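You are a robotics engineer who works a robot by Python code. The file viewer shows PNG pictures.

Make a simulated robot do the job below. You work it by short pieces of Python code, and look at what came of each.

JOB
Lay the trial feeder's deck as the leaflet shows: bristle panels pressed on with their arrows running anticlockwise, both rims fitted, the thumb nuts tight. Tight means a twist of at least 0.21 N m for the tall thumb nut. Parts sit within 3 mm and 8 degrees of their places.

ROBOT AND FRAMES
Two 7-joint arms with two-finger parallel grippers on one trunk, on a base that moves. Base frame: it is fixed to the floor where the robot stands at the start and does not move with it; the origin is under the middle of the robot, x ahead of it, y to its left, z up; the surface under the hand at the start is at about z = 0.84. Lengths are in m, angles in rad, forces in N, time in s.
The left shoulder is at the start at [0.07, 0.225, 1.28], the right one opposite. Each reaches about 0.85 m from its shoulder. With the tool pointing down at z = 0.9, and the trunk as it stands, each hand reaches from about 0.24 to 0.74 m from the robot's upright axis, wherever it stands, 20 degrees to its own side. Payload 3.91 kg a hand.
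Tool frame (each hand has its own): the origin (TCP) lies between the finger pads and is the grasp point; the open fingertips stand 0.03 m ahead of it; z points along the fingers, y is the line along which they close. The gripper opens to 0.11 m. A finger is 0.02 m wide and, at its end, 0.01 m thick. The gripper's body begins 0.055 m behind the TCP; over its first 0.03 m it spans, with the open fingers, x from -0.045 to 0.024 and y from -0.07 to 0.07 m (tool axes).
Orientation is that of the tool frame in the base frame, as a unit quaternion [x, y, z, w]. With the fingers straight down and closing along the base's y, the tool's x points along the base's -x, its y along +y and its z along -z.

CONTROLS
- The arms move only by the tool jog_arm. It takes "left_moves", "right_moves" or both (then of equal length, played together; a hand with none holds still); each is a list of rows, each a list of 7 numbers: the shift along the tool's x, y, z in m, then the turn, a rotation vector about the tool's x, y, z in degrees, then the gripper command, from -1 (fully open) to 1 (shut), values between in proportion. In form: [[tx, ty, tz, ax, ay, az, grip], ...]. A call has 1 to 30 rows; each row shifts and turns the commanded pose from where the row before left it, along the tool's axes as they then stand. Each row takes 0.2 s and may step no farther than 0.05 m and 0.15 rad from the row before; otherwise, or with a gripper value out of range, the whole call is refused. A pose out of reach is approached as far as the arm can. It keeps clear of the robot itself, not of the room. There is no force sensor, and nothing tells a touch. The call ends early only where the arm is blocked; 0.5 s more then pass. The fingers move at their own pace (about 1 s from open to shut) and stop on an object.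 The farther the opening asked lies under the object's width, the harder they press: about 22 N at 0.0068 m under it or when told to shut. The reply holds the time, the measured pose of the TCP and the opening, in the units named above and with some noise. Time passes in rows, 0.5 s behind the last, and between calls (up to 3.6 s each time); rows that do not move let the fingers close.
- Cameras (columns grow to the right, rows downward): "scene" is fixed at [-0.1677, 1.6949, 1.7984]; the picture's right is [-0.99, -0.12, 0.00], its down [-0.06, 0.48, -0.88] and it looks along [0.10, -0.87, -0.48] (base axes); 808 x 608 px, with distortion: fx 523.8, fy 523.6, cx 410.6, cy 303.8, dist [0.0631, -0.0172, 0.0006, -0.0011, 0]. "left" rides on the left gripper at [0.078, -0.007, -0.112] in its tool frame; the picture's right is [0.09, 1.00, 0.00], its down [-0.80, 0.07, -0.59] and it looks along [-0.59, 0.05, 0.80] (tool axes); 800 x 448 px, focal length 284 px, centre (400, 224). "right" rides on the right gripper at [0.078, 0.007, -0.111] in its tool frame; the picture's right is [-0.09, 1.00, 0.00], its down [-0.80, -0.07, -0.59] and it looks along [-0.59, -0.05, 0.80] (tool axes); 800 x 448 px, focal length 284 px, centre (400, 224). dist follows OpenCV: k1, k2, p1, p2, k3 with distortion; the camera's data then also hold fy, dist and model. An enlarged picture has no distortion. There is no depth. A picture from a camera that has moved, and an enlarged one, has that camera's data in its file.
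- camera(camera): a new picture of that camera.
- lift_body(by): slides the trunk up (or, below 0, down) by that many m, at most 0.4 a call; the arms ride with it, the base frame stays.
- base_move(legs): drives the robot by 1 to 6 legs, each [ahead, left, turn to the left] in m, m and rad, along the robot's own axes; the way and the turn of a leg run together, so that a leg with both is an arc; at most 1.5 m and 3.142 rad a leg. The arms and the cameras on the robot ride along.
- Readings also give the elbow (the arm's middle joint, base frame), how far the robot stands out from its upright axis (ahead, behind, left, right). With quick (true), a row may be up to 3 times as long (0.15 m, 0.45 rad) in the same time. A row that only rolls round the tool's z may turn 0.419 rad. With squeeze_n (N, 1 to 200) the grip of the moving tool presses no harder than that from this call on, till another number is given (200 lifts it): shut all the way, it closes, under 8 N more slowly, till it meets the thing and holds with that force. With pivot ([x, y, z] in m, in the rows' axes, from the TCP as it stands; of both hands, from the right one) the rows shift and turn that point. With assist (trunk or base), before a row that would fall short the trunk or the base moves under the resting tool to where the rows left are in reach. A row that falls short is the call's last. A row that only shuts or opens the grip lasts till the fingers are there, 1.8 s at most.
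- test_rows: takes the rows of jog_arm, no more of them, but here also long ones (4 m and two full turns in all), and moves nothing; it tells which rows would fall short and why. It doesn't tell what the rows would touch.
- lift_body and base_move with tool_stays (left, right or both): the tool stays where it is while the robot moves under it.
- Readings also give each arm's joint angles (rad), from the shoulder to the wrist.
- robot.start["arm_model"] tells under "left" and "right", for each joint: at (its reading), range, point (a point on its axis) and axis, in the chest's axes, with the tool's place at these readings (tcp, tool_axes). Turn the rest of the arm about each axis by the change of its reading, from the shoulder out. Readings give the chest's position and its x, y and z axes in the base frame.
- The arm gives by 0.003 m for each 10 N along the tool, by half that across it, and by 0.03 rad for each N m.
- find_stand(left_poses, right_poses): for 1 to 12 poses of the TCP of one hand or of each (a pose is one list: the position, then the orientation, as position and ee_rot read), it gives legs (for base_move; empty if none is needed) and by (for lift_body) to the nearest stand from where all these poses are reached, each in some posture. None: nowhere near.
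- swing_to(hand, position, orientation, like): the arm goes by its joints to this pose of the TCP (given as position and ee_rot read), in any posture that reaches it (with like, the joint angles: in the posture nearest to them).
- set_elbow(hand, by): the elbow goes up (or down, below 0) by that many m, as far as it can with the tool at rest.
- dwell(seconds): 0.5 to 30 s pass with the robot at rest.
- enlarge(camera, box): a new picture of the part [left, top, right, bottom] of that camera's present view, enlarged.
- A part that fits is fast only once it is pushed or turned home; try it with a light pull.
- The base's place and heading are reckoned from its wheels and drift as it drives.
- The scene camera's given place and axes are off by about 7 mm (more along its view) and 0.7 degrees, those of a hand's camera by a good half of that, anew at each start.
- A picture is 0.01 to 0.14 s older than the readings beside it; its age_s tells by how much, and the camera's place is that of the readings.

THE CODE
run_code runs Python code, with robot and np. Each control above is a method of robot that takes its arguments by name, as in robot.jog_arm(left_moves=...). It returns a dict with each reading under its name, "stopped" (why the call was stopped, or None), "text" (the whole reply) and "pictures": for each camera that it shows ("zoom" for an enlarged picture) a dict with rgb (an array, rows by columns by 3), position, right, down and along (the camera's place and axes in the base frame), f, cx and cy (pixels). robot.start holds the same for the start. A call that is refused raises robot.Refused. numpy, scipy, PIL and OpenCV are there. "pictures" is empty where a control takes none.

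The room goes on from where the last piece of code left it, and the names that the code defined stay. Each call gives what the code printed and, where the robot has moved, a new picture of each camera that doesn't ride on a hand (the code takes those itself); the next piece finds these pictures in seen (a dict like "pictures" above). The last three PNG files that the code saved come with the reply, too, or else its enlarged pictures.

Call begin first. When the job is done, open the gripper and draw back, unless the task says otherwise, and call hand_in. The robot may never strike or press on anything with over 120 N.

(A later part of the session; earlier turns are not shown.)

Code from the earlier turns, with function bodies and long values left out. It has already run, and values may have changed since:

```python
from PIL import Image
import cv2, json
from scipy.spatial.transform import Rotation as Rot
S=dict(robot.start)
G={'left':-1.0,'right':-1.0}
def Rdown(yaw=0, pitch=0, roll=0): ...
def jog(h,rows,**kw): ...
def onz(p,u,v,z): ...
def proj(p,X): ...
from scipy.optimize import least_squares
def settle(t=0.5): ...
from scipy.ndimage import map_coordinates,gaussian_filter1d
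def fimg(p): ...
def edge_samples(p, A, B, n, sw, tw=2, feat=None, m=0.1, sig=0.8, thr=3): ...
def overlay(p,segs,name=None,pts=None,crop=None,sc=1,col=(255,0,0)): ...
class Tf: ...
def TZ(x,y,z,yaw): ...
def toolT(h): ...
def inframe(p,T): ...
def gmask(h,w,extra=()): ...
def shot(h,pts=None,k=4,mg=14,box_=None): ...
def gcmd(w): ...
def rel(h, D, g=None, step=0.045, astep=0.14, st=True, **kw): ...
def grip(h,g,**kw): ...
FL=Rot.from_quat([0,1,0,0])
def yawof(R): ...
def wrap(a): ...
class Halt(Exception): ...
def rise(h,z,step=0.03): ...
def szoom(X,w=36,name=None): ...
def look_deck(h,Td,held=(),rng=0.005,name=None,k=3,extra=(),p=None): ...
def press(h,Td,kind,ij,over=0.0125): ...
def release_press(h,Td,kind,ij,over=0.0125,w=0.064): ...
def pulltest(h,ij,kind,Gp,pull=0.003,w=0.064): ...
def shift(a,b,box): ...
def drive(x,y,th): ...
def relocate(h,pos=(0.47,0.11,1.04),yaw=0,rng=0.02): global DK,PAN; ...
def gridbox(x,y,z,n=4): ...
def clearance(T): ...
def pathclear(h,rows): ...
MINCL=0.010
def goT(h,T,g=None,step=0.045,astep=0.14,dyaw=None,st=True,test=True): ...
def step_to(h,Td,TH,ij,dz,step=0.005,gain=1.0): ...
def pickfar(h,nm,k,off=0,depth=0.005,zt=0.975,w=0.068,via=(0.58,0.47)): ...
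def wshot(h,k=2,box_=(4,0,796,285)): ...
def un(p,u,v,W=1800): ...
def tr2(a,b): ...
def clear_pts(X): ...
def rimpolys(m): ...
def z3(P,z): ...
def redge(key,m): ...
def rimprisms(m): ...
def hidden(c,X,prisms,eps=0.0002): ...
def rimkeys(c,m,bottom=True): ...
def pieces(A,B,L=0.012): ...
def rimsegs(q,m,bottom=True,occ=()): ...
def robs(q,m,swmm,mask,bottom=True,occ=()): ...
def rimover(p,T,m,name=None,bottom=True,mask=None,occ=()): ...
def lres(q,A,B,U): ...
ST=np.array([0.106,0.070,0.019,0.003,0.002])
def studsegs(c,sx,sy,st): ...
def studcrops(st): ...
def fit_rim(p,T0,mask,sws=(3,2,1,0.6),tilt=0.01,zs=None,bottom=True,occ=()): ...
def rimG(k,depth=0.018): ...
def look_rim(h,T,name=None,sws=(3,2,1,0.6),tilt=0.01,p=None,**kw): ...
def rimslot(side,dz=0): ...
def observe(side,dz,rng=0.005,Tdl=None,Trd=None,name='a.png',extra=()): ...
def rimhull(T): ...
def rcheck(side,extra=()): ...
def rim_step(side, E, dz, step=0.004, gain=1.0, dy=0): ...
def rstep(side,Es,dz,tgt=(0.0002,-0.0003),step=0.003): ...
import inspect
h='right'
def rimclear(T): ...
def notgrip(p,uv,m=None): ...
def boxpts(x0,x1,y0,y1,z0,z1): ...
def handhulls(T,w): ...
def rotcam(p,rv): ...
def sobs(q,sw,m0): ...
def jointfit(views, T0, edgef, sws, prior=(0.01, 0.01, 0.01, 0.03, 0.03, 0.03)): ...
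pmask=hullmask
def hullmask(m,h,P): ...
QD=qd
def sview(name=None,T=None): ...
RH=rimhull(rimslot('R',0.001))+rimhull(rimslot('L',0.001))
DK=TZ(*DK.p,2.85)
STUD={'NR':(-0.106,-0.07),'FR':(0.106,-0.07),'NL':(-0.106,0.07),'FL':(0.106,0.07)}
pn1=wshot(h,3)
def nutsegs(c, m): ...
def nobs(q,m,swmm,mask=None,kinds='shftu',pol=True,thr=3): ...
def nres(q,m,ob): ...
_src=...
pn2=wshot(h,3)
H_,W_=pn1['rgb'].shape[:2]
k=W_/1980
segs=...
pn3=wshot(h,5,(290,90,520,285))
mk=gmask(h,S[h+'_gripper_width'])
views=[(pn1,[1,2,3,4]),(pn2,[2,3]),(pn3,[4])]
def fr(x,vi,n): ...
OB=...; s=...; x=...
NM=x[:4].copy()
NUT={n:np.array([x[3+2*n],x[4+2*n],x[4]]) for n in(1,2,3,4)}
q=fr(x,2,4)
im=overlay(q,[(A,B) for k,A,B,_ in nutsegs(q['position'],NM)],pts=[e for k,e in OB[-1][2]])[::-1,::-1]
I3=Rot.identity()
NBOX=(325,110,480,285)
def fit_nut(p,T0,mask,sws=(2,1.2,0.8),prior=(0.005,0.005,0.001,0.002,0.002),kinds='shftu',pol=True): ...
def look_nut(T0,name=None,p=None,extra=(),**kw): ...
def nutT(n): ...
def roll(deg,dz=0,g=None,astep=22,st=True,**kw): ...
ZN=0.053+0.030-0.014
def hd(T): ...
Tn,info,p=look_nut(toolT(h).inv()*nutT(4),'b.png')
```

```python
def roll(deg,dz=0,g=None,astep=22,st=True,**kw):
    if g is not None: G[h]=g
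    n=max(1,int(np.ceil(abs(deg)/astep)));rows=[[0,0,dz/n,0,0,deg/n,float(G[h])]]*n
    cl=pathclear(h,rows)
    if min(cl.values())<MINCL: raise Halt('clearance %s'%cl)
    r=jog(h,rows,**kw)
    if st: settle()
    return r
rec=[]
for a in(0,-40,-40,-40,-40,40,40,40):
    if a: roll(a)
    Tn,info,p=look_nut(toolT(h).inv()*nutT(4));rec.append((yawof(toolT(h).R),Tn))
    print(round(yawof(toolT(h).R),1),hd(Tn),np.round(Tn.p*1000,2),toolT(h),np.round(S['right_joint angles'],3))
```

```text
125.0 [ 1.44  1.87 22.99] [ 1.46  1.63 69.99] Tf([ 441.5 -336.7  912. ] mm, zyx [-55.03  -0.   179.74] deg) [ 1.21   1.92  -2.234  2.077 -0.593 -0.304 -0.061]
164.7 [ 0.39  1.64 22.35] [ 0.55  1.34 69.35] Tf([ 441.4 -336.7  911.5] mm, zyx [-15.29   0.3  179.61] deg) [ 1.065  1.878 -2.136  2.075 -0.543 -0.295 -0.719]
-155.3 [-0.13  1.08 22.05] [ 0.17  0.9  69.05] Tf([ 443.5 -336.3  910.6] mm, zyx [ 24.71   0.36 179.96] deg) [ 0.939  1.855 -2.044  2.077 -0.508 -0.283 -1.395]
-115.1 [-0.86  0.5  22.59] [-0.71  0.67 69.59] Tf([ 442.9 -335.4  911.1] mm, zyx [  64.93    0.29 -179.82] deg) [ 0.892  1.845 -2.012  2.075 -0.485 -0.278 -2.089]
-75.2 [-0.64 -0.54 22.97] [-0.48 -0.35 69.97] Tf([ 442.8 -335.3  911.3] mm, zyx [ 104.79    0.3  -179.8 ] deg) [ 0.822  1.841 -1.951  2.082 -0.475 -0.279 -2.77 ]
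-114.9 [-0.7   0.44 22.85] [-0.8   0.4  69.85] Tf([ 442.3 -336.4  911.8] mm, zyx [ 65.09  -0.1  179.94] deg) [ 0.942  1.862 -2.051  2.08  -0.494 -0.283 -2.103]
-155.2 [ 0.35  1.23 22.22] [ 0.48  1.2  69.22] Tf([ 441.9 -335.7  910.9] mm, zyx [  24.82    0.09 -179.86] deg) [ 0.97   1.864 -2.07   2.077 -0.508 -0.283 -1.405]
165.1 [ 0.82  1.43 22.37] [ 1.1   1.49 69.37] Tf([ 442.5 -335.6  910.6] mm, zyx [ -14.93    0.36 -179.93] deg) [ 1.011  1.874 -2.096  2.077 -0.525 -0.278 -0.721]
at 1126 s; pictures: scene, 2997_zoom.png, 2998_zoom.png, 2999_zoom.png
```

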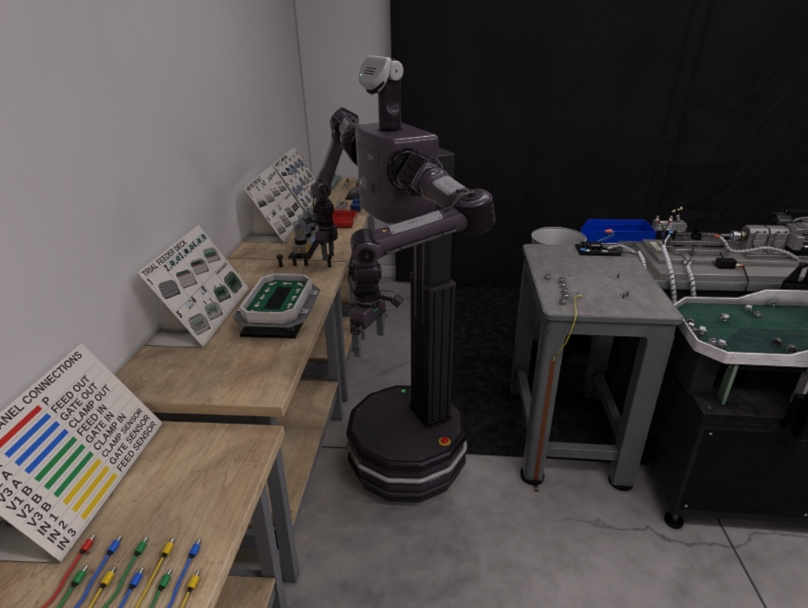

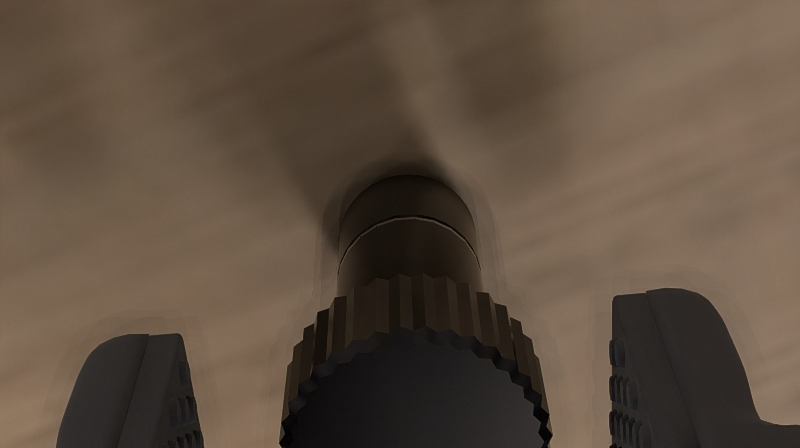

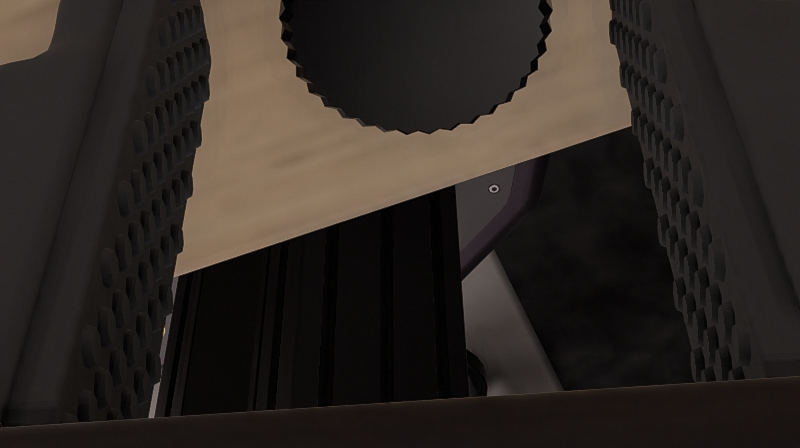

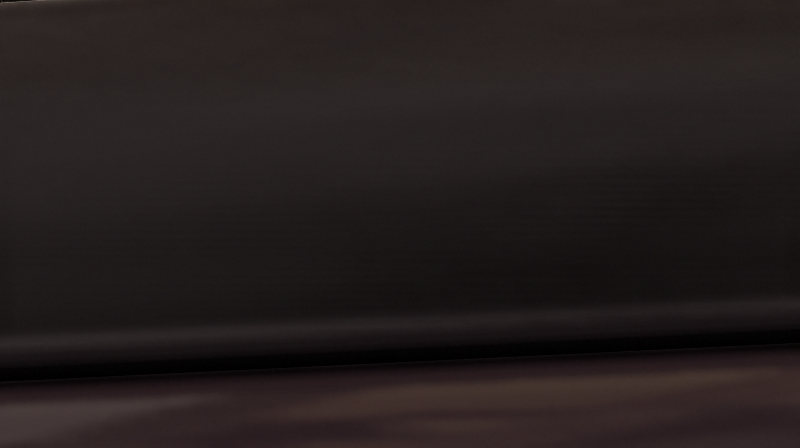

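```python
A=[];b=[]
for yw,T in rec:
    a=np.radians(yw);m=T.ap([0,0,0.047]);A+=[[1,0,np.cos(a),-np.sin(a)],[0,1,np.sin(a),np.cos(a)]];b+=list(m[:2])
sol,*_=np.linalg.lstsq(np.array(A),np.array(b),rcond=None);print(sol*1000,np.round((np.array(A)@sol-b)*1000,2))
BN=np.r_[sol[:2],0]
roll(-20)
def center_nut(n,tol=0.0004,it=4):
    for i in range(it):
        Tn,info,p=look_nut(toolT(h).inv()*nutT(n));e=Tn.ap([0,0,0.047])-BN-[0,0,ZN-0.047];print('  off',np.round(e*1000,2),info['n'],info['med'])
        if np.hypot(*e[:2])<tol and abs(e[2])<0.0012: break
        if i<it-1: rel(h,Tf(e*(0.7 if np.linalg.norm(e)<0.002 else 1),I3),step=0.003)
    return Tn
Tn=center_nut(4)
w=grip(h,1.0,squeeze_n=22);print('width',w)
Tn1,info,p=look_nut(Tn,'a.png',prior=(0.003,0.003,0.0005,0.02,0.02));print(Tn1,hd(Tn1),info)
szoom([0.4427,-0.338,0.89],60,'c.png');
```

```text
[ 0.722   0.2899  0.4446 -1.2908] [ 0.08 -0.47  0.25  0.01 -0.09  0.2   0.23 -0.07  0.23  0.07  0.06 -0.01 -0.57  0.04 -0.19  0.22]
  off [-0.55  1.43  0.25] 56 0.79
  off [-0.31  0.18 -0.36] 56 0.79
width 0.0261
Tf([ 0.86  0.27 68.9 ] mm, zyx [  4.81   0.44 179.93] deg) [ 0.5   0.18 21.9 ] {'n': 36, 'med': 0.98, 'sd': array([0.12, 0.07, 0.29, 2.16, 2.93])}
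at 1130 s; pictures: scene, a.png, c.png
```

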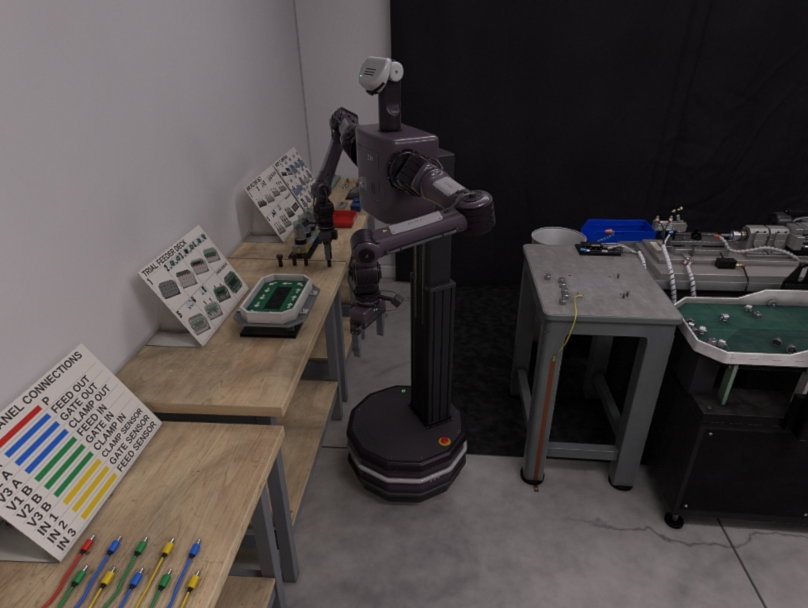

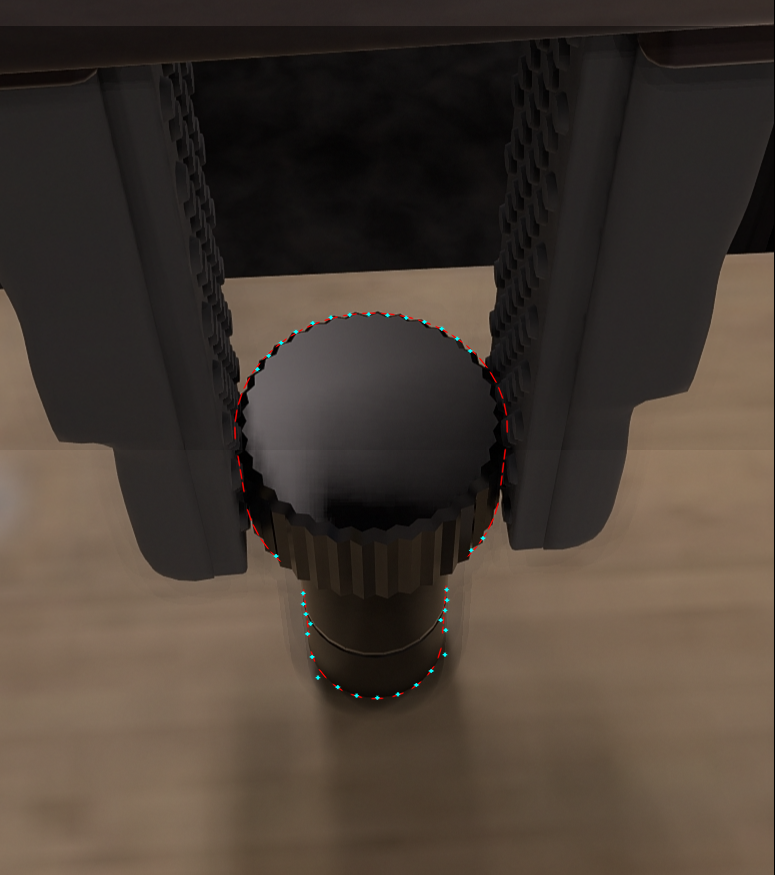

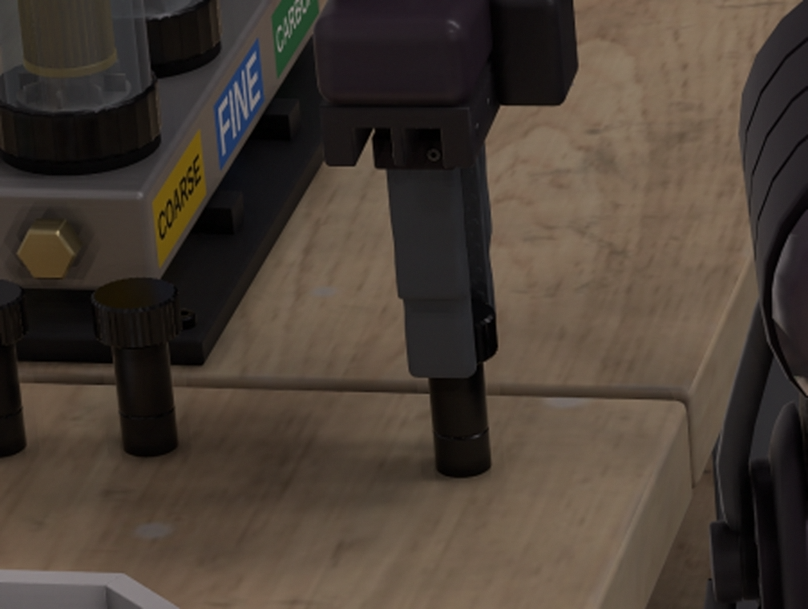

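```python
TN=Tn1
def studT(k,dz=0): return TZ(*STUD[k],dz,0)
def over(k,dz,yaw): return Tf(DK.ap([*STUD[k],dz+ZN]),Rdown(yaw))
rel(h,Tf([0,0,-0.02],I3),step=0.005)
rise(h,1.025)
goT(h,Tf([0.45,-0.16,1.025],Rdown(230)),step=0.03)
goT(h,Tf([0.41,0.03,1.025],Rdown(300)),step=0.03)
goT(h,over('NL',0.05,363),step=0.03,dyaw=63)
print(toolT(h),np.round(S['right_joint angles'],2),S[h+'_gripper_width'],S["right joints allow a turn about the tool's z of"])
def nuthull(T): return [T.ap(np.array([[r*np.cos(a),r*np.sin(a),z] for a in np.arange(12)*np.pi/6 for z in zs])) for r,zs in((0.0095,(0,0.042)),(0.015,(0.04,0.054)))]
Td,info,p=look_deck(h,toolT(h).inv()*DK,held=nuthull(TN),rng=0.004,extra=RH,name='b.png');print(toolT(h)*Td,info,'stud top in tool',Td.ap([*STUD['NL'],0.019])*1000)
Tn1,info,p=look_nut(TN,'a.png',prior=(0.003,0.003,0.0005,0.02,0.02));print(Tn1,hd(Tn1),info)
szoom(DK.ap([*STUD['NL'],0.045]),60,'c.png');
```

```text
Tf([ 398.6  166.1 1017.4] mm, zyx [-176.91    0.11 -179.65] deg) [ 1.64  0.21 -1.97  1.78 -1.18 -0.02 -2.62] 0.0261 [5.585, -0.698]
Tf([507.93 103.04 898.79] mm, zyx [2.92 0.26 0.03] deg) {'n': 84, 'inl': 1.0, 'med': 0.19, 'sd': array([0.08, 0.07, 0.11, 0.74, 1.22, 0.87]), 'arrow pts': 77} stud top in tool [ 0.1106  2.0467 99.0732]
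Tf([ 0.64  0.25 69.45] mm, zyx [  4.81   0.35 179.92] deg) [ 0.36  0.16 22.45] {'n': 36, 'med': 0.97, 'sd': array([0.14, 0.06, 0.36, 2.29, 3.33])}
at 1141 s; pictures: scene, b.png, a.png, c.png
```

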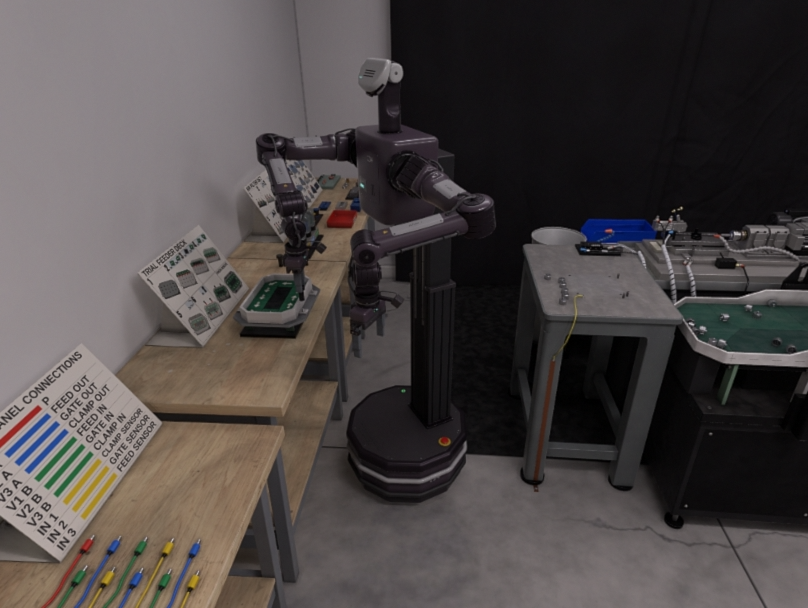

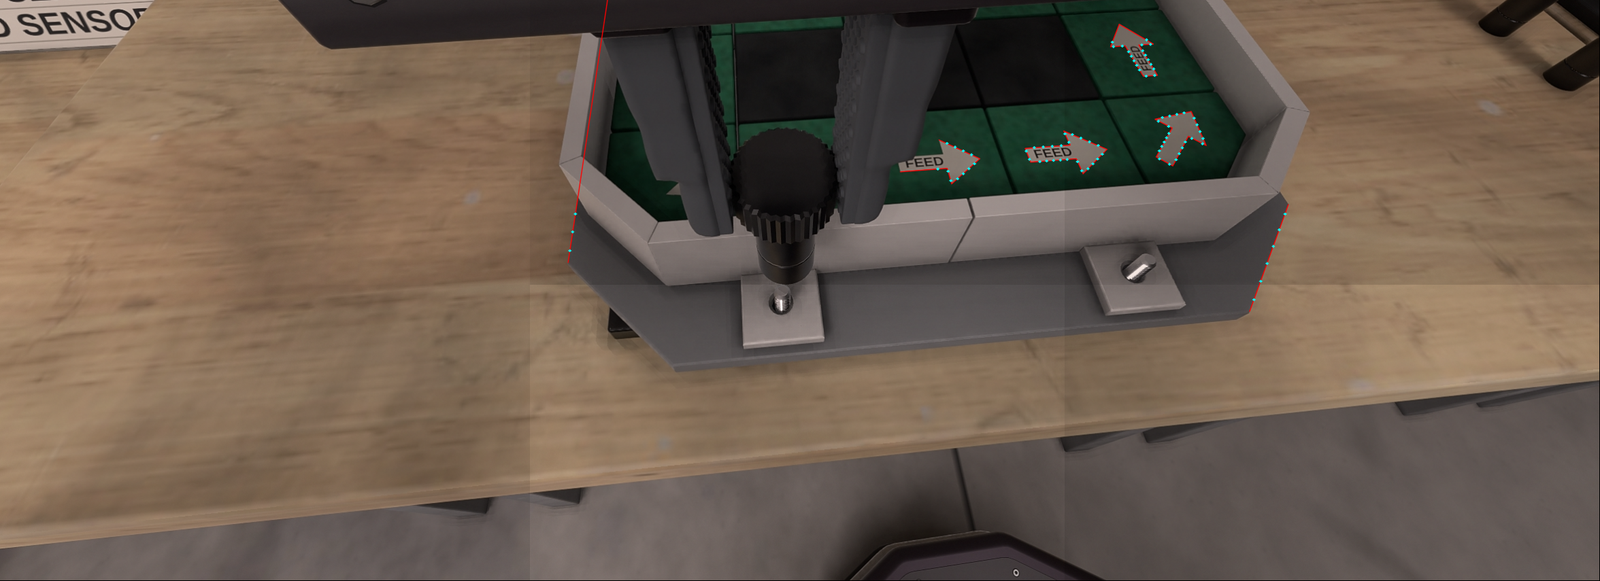

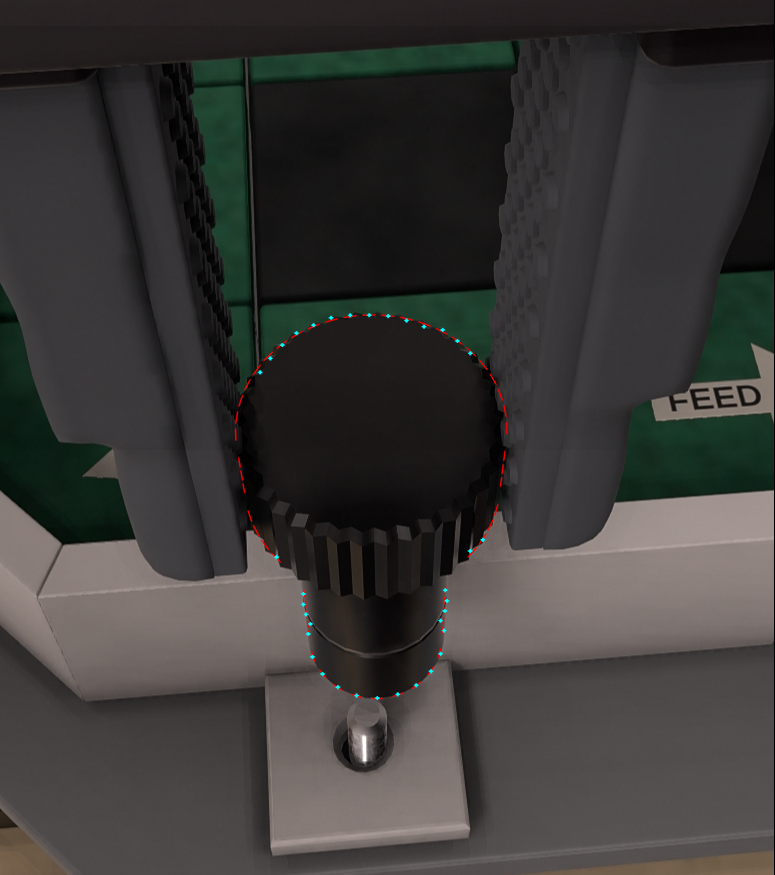

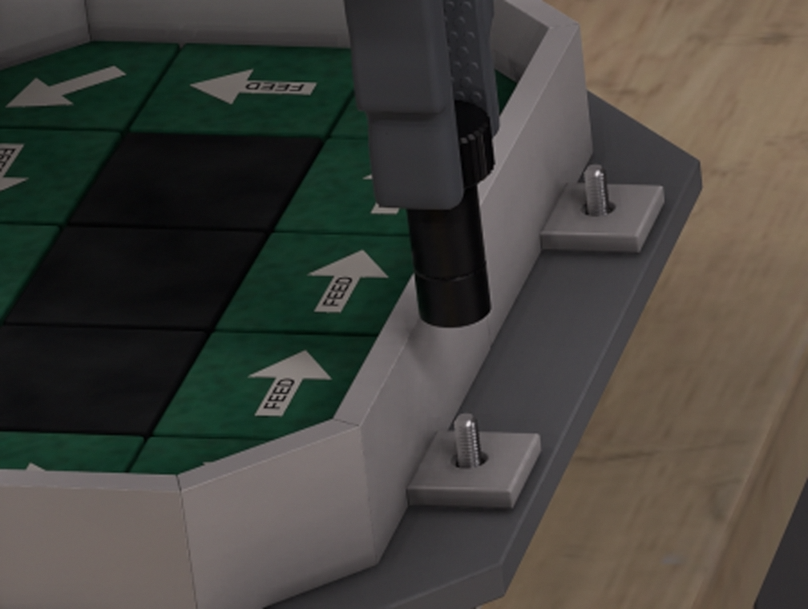

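```python
def sdeck(X,w=60):
    p=szoom(DK.ap(X),w);q=dict(p)
    for k in('position','right','down','along'): q[k]=QD[k]
    return q
def stud_err(k,held=True,name=None):
    Td,info,p=look_deck(h,toolT(h).inv()*DK,held=nuthull(TN),rng=0.004,extra=RH,name=name)
    E=studT(k).inv()*Td.inv()   # tool in the stud frame
    return Td,E,info
TN=Tf([0.0001,0.0002,0.0692],FL)  # nut in the tool frame, camera bias taken out
def report(k):
    Td,E,info=stud_err(k);N=E*TN;ax=E.R.apply([0,0,-1])
    print('  foot',np.round(N.p*1000,2),'head',np.round(N.ap([0,0,0.047])[:2]*1000,2),'tilt',np.round(np.degrees(ax[:2]),2),'yaw',round(yawof(E.R),2),info['n'],info['inl'],'w',S[h+'_gripper_width'],'j7',round(S['right_joint angles'][6],3))
    return E
def nstep(E,dz,step=0.003,tilt=True):
    N=E*TN;e=N.p-[0,0,dz]
    if np.hypot(*e[:2])<0.001: e[:2]*=0.6
    ax=E.R.apply([0,0,-1]);rv=np.cross(ax,[0,0,1])*(0.7 if tilt and np.hypot(*ax[:2])>0.003 else 0)
    C=TZ(*N.p,0)*Tf(-e,Rot.from_rotvec(rv))*TZ(*-N.p,0)
    rel(h,E.inv()*C*E,step=step)
def snut(k,N,name=None,w=45,prior=(0.003,0.0003,0.003,0.01,0.002)):
    q=sdeck([*STUD[k],0.03],w);q=inframe(q,studT(k));fimg(q)
    m=pmask(q,[(N*TN.inv()).ap(boxpts(-0.012,0.012,s*0.013,s*0.026,-0.06,0.031)) for s in(1,-1)],6)
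    T,info=fit_nut(q,Tf(N.p,I3),m,sws=(3,1.5,1),prior=prior,kinds='sf');ob=info.pop('ob',[])
    if name:
        qq=inframe(q,T);im=overlay(qq,[(A,B) for k_,A,B,_ in nutsegs(qq['position'],NM)]+[(T.inv().ap(a),T.inv().ap(b)) for a,b in studsegs(q['position'],0,0,ST)],pts=[e for k_,e in ob]);Image.fromarray(im).save(name)
    print('  scene: nut',T,info);return T
k='NL'
E=report(k);nstep(E,0.03,0.005)
E=report(k);nstep(E,0.022)
E=report(k)
snut(k,E*TN,'a.png');
```

```text
foot [-0.16 -1.64 48.88] head [-0.46 -1.33] tilt [-0.36  0.38] yaw 0.17 84 1.0 w 0.0261 j7 -2.616
  foot [ 1.1  -1.45 31.01] head [ 0.86 -1.5 ] tilt [-0.29 -0.06] yaw 0.1 73 1.0 w 0.0261 j7 -2.637
  foot [-0.04 -0.2  21.62] head [ 0.12 -0.11] tilt [0.2  0.11] yaw 0.1 70 1.0 w 0.0261 j7 -2.653
  scene: nut Tf([ 0.07 -0.2  20.98] mm, zyx [-0.    0.04 -0.32] deg) {'n': 26, 'med': 0.34, 'sd': array([ 0.12,  0.3 ,  0.21, 10.37,  2.1 ])}
at 1145 s; pictures: scene, a.png
```

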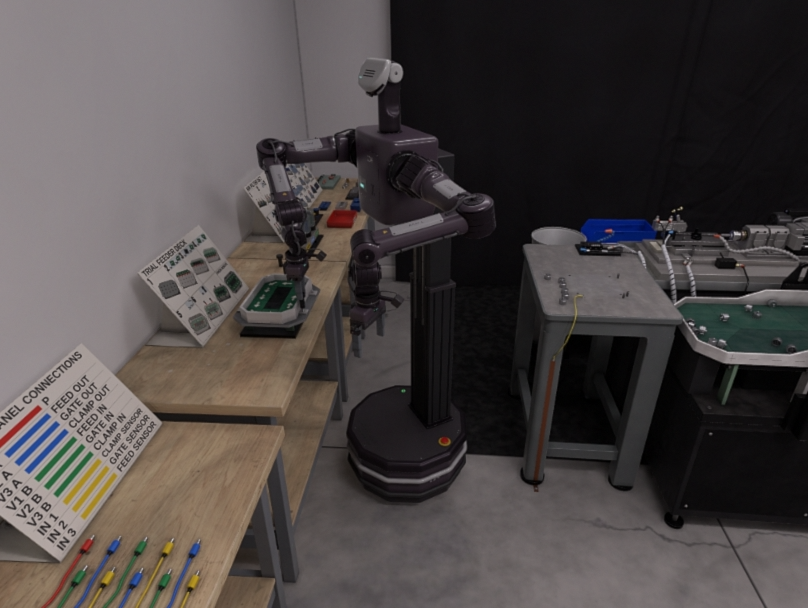

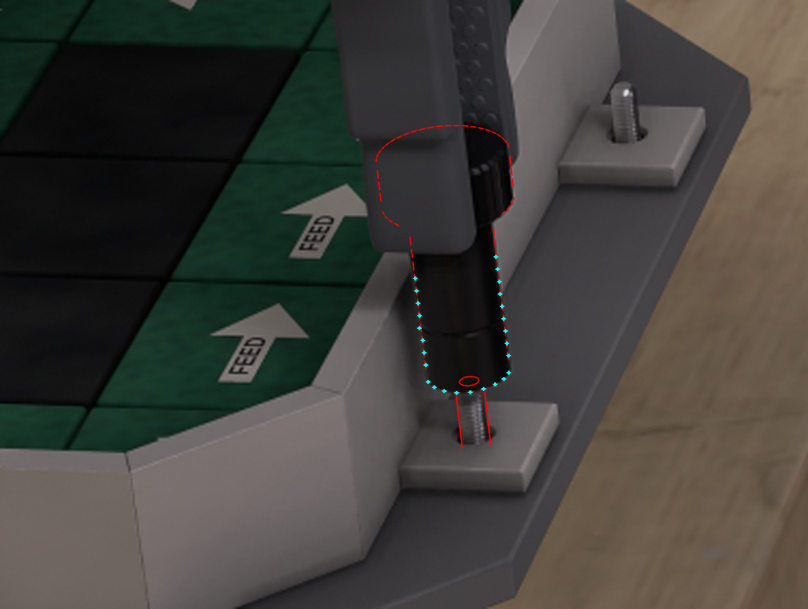

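```python
z0=(E*TN).p[2];cum=0
for i in range(9):
    rel(h,Tf([0,0,0.0015],I3),step=0.00075);cum+=0.0015
    E=report(k);z=(E*TN).p[2];lag=z-(z0-cum);print('    commanded',round((z0-cum)*1000,2),'lag',round(lag*1000,2))
    if lag>0.0018: break
snut(k,E*TN,'a.png');
Tn1,info,p=look_nut(Tn1,'b.png',prior=(0.003,0.003,0.0005,0.02,0.02));print(Tn1,hd(Tn1),info)
```

```text
foot [-0.02 -0.27 20.25] head [ 0.14 -0.17] tilt [0.2  0.12] yaw 0.1 69 1.0 w 0.0261 j7 -2.655
    commanded 20.12 lag 0.12
  foot [-0.19 -0.08 18.6 ] head [-0.02  0.01] tilt [0.2  0.11] yaw 0.11 71 1.0 w 0.0261 j7 -2.656
    commanded 18.62 lag -0.02
  foot [ 0.03 -0.   17.21] head [0.18 0.09] tilt [0.19 0.11] yaw 0.1 71 1.0 w 0.0261 j7 -2.658
    commanded 17.12 lag 0.09
  foot [-0.01 -0.17 14.7 ] head [ 0.16 -0.08] tilt [0.2  0.12] yaw 0.11 74 1.0 w 0.0261 j7 -2.66
    commanded 15.62 lag -0.93
  foot [-0.45  0.   13.43] head [-0.32  0.11] tilt [0.15 0.13] yaw 0.1 74 0.99 w 0.0261 j7 -2.66
    commanded 14.12 lag -0.7
  foot [-0.39 -0.2  11.45] head [-0.3  -0.11] tilt [0.11 0.11] yaw 0.09 77 1.0 w 0.0261 j7 -2.66
    commanded 12.62 lag -1.18
  foot [-0.4  -0.18 11.43] head [-0.29 -0.07] tilt [0.13 0.13] yaw 0.09 77 1.0 w 0.0261 j7 -2.663
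    commanded 11.12 lag 0.31
  foot [-0.41 -0.17 11.42] head [-0.29 -0.05] tilt [0.14 0.14] yaw 0.1 77 1.0 w 0.0261 j7 -2.665
    commanded 9.62 lag 1.79
  foot [-0.42 -0.17 11.42] head [-0.29 -0.05] tilt [0.15 0.15] yaw 0.11 77 1.0 w 0.0261 j7 -2.667
    commanded 8.12 lag 3.29
  scene: nut Tf([ 0.05 -0.16 10.55] mm, zyx [-0.    0.   -0.08] deg) {'n': 24, 'med': 0.23, 'sd': array([0.11, 0.3 , 0.21, 8.96, 1.91])}
Tf([-0.64  0.27 71.88] mm, zyx [  4.81   0.56 179.76] deg) [-1.09  0.03 24.88] {'n': 26, 'med': 0.77, 'sd': array([0.17, 0.07, 0.44, 2.71, 3.91])}
at 1157 s; pictures: scene, a.png, b.png
```

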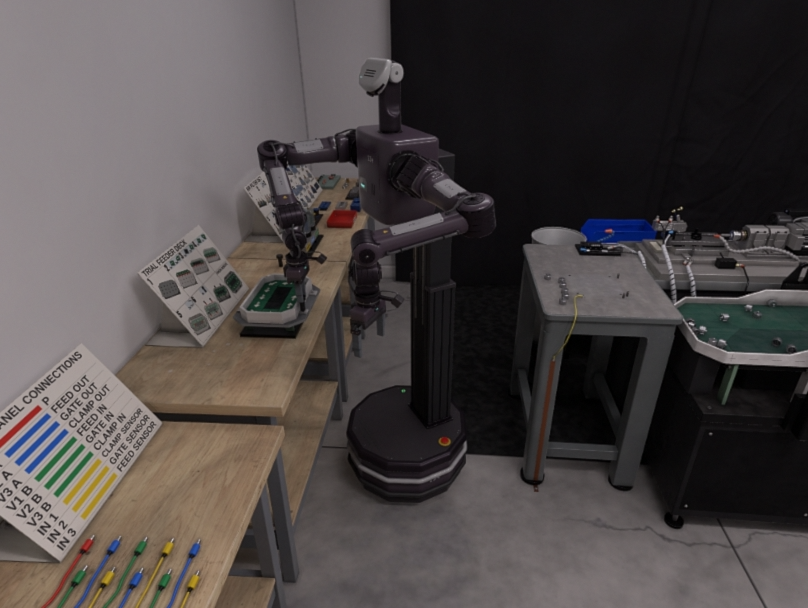

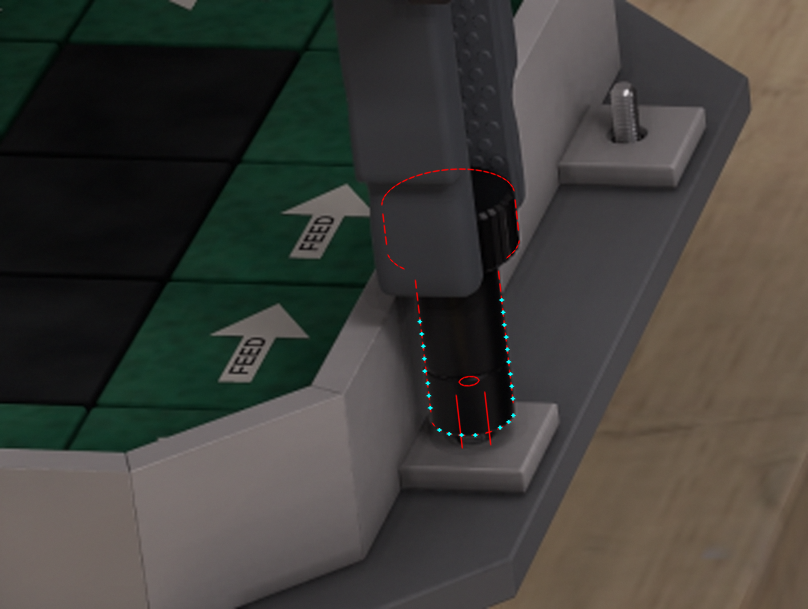

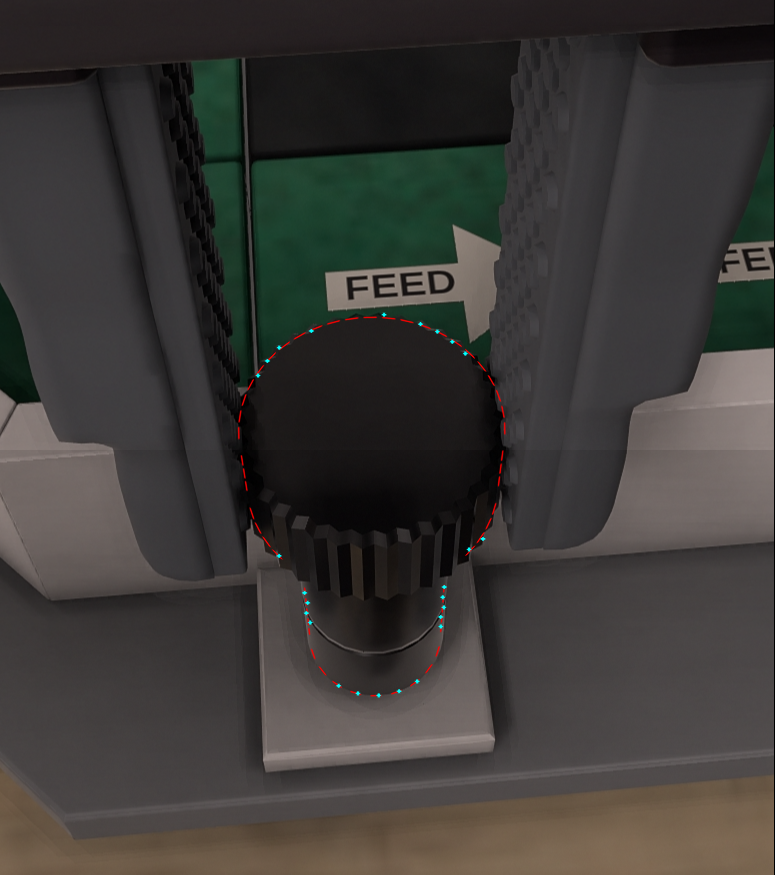

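```python
rel(h,Tf([0,0,-0.0025],I3),step=0.001)
N=Tf([0,0,0.0106],I3)
def snut2(k,N,name=None,w=45):
    q=sdeck([*STUD[k],0.03],w);q=inframe(q,studT(k));fimg(q)
    m=pmask(q,[np.array([[0.03*np.cos(a),0.03*np.sin(a),z] for a in np.arange(12)*np.pi/6 for z in(N.p[2]+0.039,0.2)])],3)
    T,info=fit_nut(q,Tf([N.p[0],0,N.p[2]],I3),m,sws=(2.5,1.5,1),prior=(0.003,0.00003,0.003,0.0002,0.0002),kinds='sf');ob=info.pop('ob',[])
    if name:
        qq=inframe(q,T);im=overlay(qq,[(A,B) for k_,A,B,_ in nutsegs(qq['position'],NM)],pts=[e for k_,e in ob]);Image.fromarray(im).save(name)
    return T,info
N,info=snut2(k,N);print(N,info)
for i in range(4):
    r=roll(78,dz=0.0002);N,info=snut2(k,N,'a.png')
    print(r['stopped'],'nut',np.round(N.p*1000,2),info['n'],toolT(h),np.round(S['right_joint angles'],2),S[h+'_gripper_width'])
Tn2,info,p=look_nut(Tn1,'b.png',prior=(0.003,0.003,0.0005,0.02,0.02));print(Tn2,hd(Tn2),info)
```

```text
Tf([ 0.    0.   10.63] mm, zyx [ 0. -0. -0.] deg) {'n': 21, 'med': 0.23, 'sd': array([0.05, 0.03, 0.09, 0.2 , 0.2 ])}
None nut [-0.01  0.   10.45] 20 Tf([399.6 168.6 979.4] mm, zyx [ 105.21   -0.34 -179.88] deg) [ 1.4   0.26 -1.83  1.67 -1.28 -0.2  -1.4 ] 0.0261
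None nut [-0.01 -0.   10.22] 21 Tf([399.8 168.4 979.2] mm, zyx [  26.93   -0.05 -179.78] deg) [ 1.41  0.25 -1.84  1.68 -1.27 -0.19 -0.02] 0.0261
None nut [ 0.   -0.    9.93] 21 Tf([399.4 168.7 978.4] mm, zyx [-50.93   0.   180.  ] deg) [ 1.4   0.25 -1.83  1.67 -1.28 -0.19  1.34] 0.0261
None nut [0.   0.   9.66] 22 Tf([399.2 168.8 978.2] mm, zyx [-128.92   -0.26  179.75] deg) [ 1.4   0.25 -1.82  1.66 -1.29 -0.19  2.69] 0.0261
Tf([-0.7   0.06 72.45] mm, zyx [   4.81    1.23 -179.72] deg) [-1.72  0.21 25.46] {'n': 27, 'med': 0.93, 'sd': array([0.15, 0.07, 0.35, 2.43, 3.54])}
at 1165 s; pictures: scene, a.png, b.png
```

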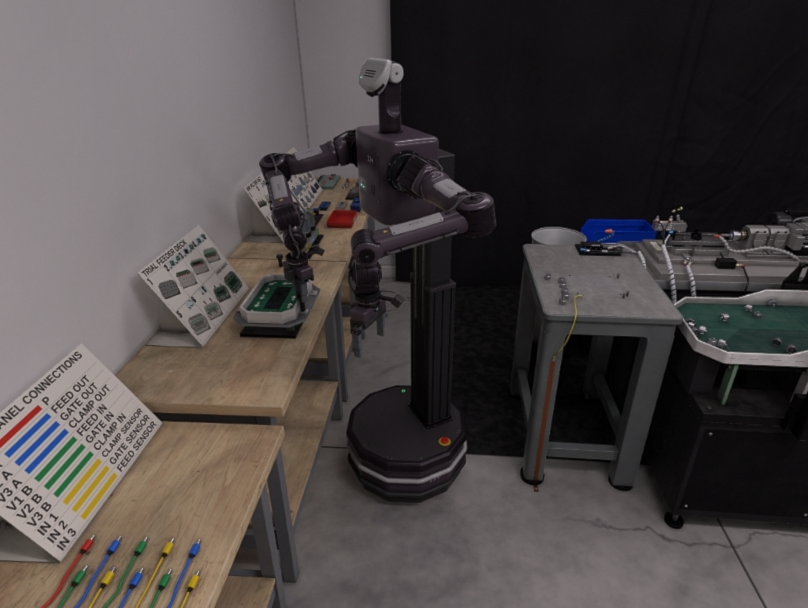

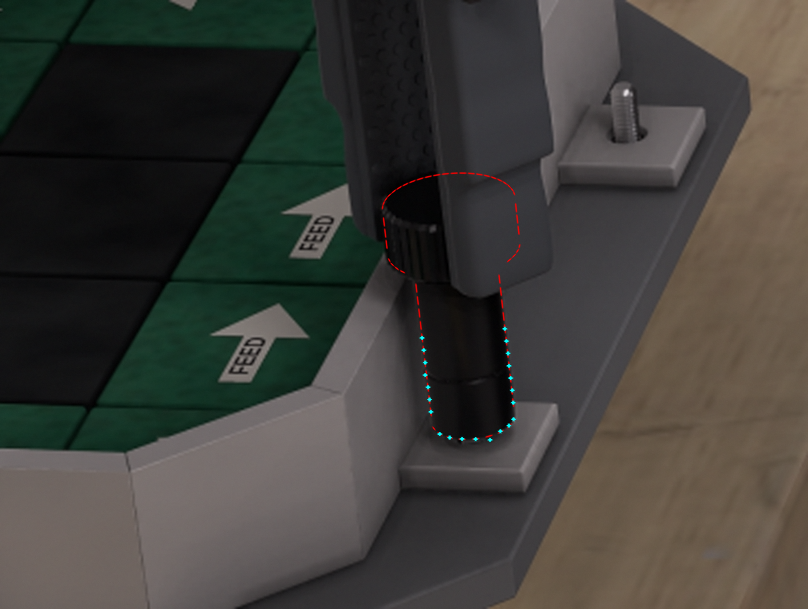

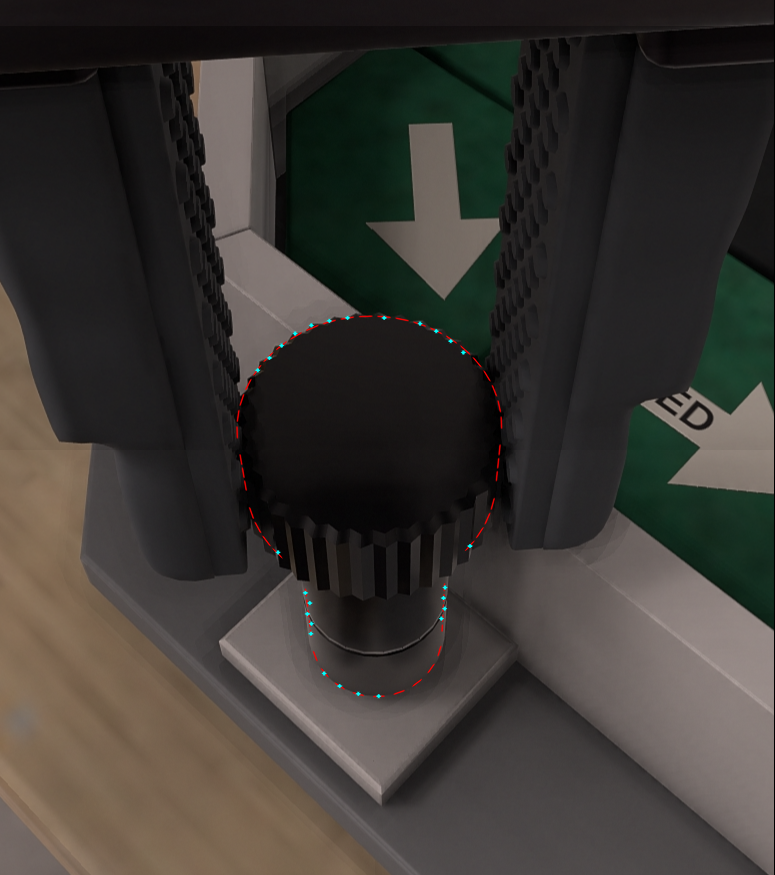

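```python
GO=gcmd(0.041)
def recenter(k,z,tol=0.00045):
    for i in range(3):
        E=report(k);N_=E*TN
        if np.hypot(*N_.ap([0,0,0.047])[:2])<tol and abs(N_.p[2]-z)<0.001: break
        if i<2:
            e=N_.ap([0,0,0.047])-[0,0,z+0.047]
            if np.hypot(*e[:2])<0.001: e[:2]*=0.7
            rel(h,Tf(E.R.inv().apply(-e),I3),step=0.002)
    return E
rel(h,Tf([0,0,-0.0018],I3),step=0.001)
print(grip(h,GO));N,info=snut2(k,N);print('released',N.p*1000)
def stroke(k,N,back=312,n=4,stop=0.0062):
    roll(-back);E=recenter(k,N.p[2]+0.0007)
    print(' grip',grip(h,1.0,squeeze_n=22));done=0
    for i in range(n):
        a=back/n;r=roll(a,dz=0.001*a/360);done+=a;N,info=snut2(k,N,'a.png')
        print(r['stopped'],'nut',np.round(N.p*1000,2),info['n'],'yaw',round(yawof(toolT(h).R),1),'j7',round(S['right_joint angles'][6],2),S[h+'_gripper_width'])
        if N.p[2]<stop: break
    return N,done
N,done=stroke(k,N);grip(h,GO)
N,done=stroke(k,N);grip(h,GO)
```

```text
0.0413
released [0.0151 0.     9.6982]
  foot [-0.14 -0.29  9.69] head [ 0.01 -0.28] tilt [0.19 0.01] yaw 0.19 74 1.0 w 0.0413 j7 -2.477
 grip 0.0265
None nut [-0.01 -0.    9.46] 22 yaw -75.1 j7 -1.25 0.0265
None nut [-0.02  0.    9.25] 22 yaw -153.2 j7 0.01 0.0265
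None nut [-0.   -0.    9.05] 22 yaw 129.1 j7 1.33 0.0265
None nut [-0.01 -0.    8.88] 22 yaw 50.7 j7 2.7 0.0265
  foot [-0.44  0.21  8.44] head [-0.28  0.34] tilt [0.19 0.17] yaw -0.09 78 0.99 w 0.0404 j7 -2.471
  foot [ 0.11 -0.31  8.83] head [ 0.26 -0.17] tilt [0.19 0.17] yaw -0.1 76 0.99 w 0.0404 j7 -2.471
 grip 0.0266
None nut [-0.01  0.    8.69] 21 yaw -75.0 j7 -1.26 0.0265
None nut [-0.01  0.    8.32] 21 yaw -153.1 j7 0.01 0.0265
None nut [-0.02  0.    8.22] 21 yaw 128.8 j7 1.34 0.0265
None nut [-0.    0.    7.92] 22 yaw 50.9 j7 2.69 0.0265
at 1195 s; pictures: scene, a.png
```

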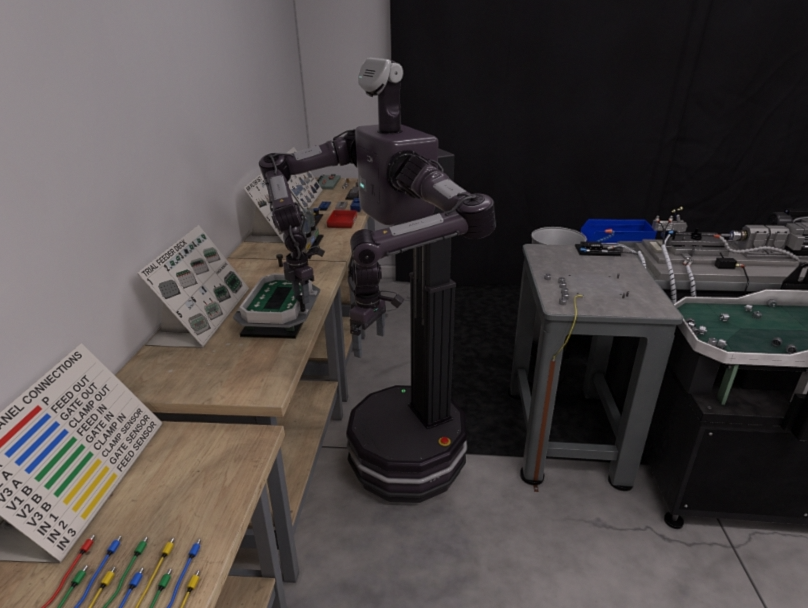

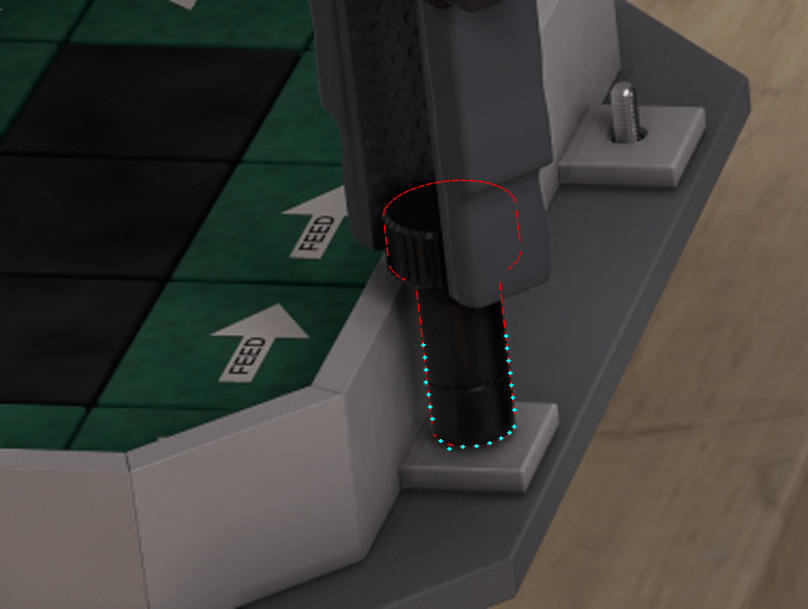

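```python
def knurl(p=None):
    if p is None: p=shot(h,k=6,box_=[360,140,450,215])
    a=np.radians(np.arange(-60,60.01,0.25));zs=np.arange(0.012,0.032,0.00012)
    X=np.stack(np.broadcast_arrays(0.0003+0.0137*np.cos(a)[None],0.0002+0.0137*np.sin(a)[None],zs[:,None]),-1)
    uv=(proj(p,X)-0.5).astype(np.float32);return cv2.remap(p['rgb'],uv[...,0],uv[...,1],cv2.INTER_CUBIC)
def strip(ims,name,g=0.6):
    im=np.vstack([np.vstack([i,np.full((3,i.shape[1],3),255,np.uint8)]) for i in ims]);im=(255*(im/255.)**g).astype(np.uint8);Image.fromarray(im).save(name)
def stroke(k,N,back=312,n=4,stop=0.0062,sq=14):
    roll(-back);E=recenter(k,N.p[2]+0.0007)
    print(' grip',grip(h,1.0,squeeze_n=sq));done=0;y0=yawof(report(k).R);ims=[knurl()]
    for i in range(n):
        a=back/n;r=roll(a,dz=0.001*a/360);done+=a;N,info=snut2(k,N,'a.png');E=report(k);ims.append(knurl())
        print(r['stopped'],'nut',np.round(N.p*1000,2),info['n'],'lag',round(wrap(yawof(E.R)-y0+done),2))
        if N.p[2]<stop: break
    strip(ims,'b.png')
    return N,done
N,done=stroke(k,N);grip(h,GO);report(k);
```

```text
foot [ 0.02 -0.51  7.81] head [ 0.14 -0.48] tilt [0.16 0.04] yaw -0.05 74 1.0 w 0.0416 j7 -2.475
  foot [-0.19  0.3   8.47] head [-0.09  0.35] tilt [0.12 0.05] yaw -0.08 75 1.0 w 0.0416 j7 -2.473
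 grip 0.0264
  foot [ 0.06 -0.05  8.83] head [ 0.19 -0.07] tilt [ 0.16 -0.02] yaw -0.09 76 1.0 w 0.0264 j7 -2.473
  foot [ 0.31 -0.4   8.11] head [ 0.24 -0.48] tilt [-0.08 -0.1 ] yaw -78.04 114 0.95 w 0.0266 j7 -1.257
None nut [-0.01  0.    7.75] 22 lag 0.05
  foot [-0.27 -0.24  8.54] head [-0.24 -0.1 ] tilt [0.04 0.16] yaw -155.77 145 0.99 w 0.0266 j7 0.007
None nut [0.   0.   7.52] 23 lag 0.32
  foot [-0.18  0.39  8.23] head [-0.04  0.12] tilt [ 0.17 -0.33] yaw 125.88 114 0.99 w 0.0266 j7 1.335
None nut [-0.    0.    7.33] 23 lag -0.03
  foot [-0.12 -0.09  8.45] head [0.07 0.04] tilt [0.24 0.16] yaw 48.07 156 0.99 w 0.0266 j7 2.691
None nut [0.   0.   7.12] 23 lag 0.16
  foot [-0.38  0.31  7.35] head [-0.13  0.12] tilt [ 0.31 -0.23] yaw 48.07 146 0.99 w 0.0415 j7 2.688
at 1210 s; pictures: scene, a.png, b.png
```

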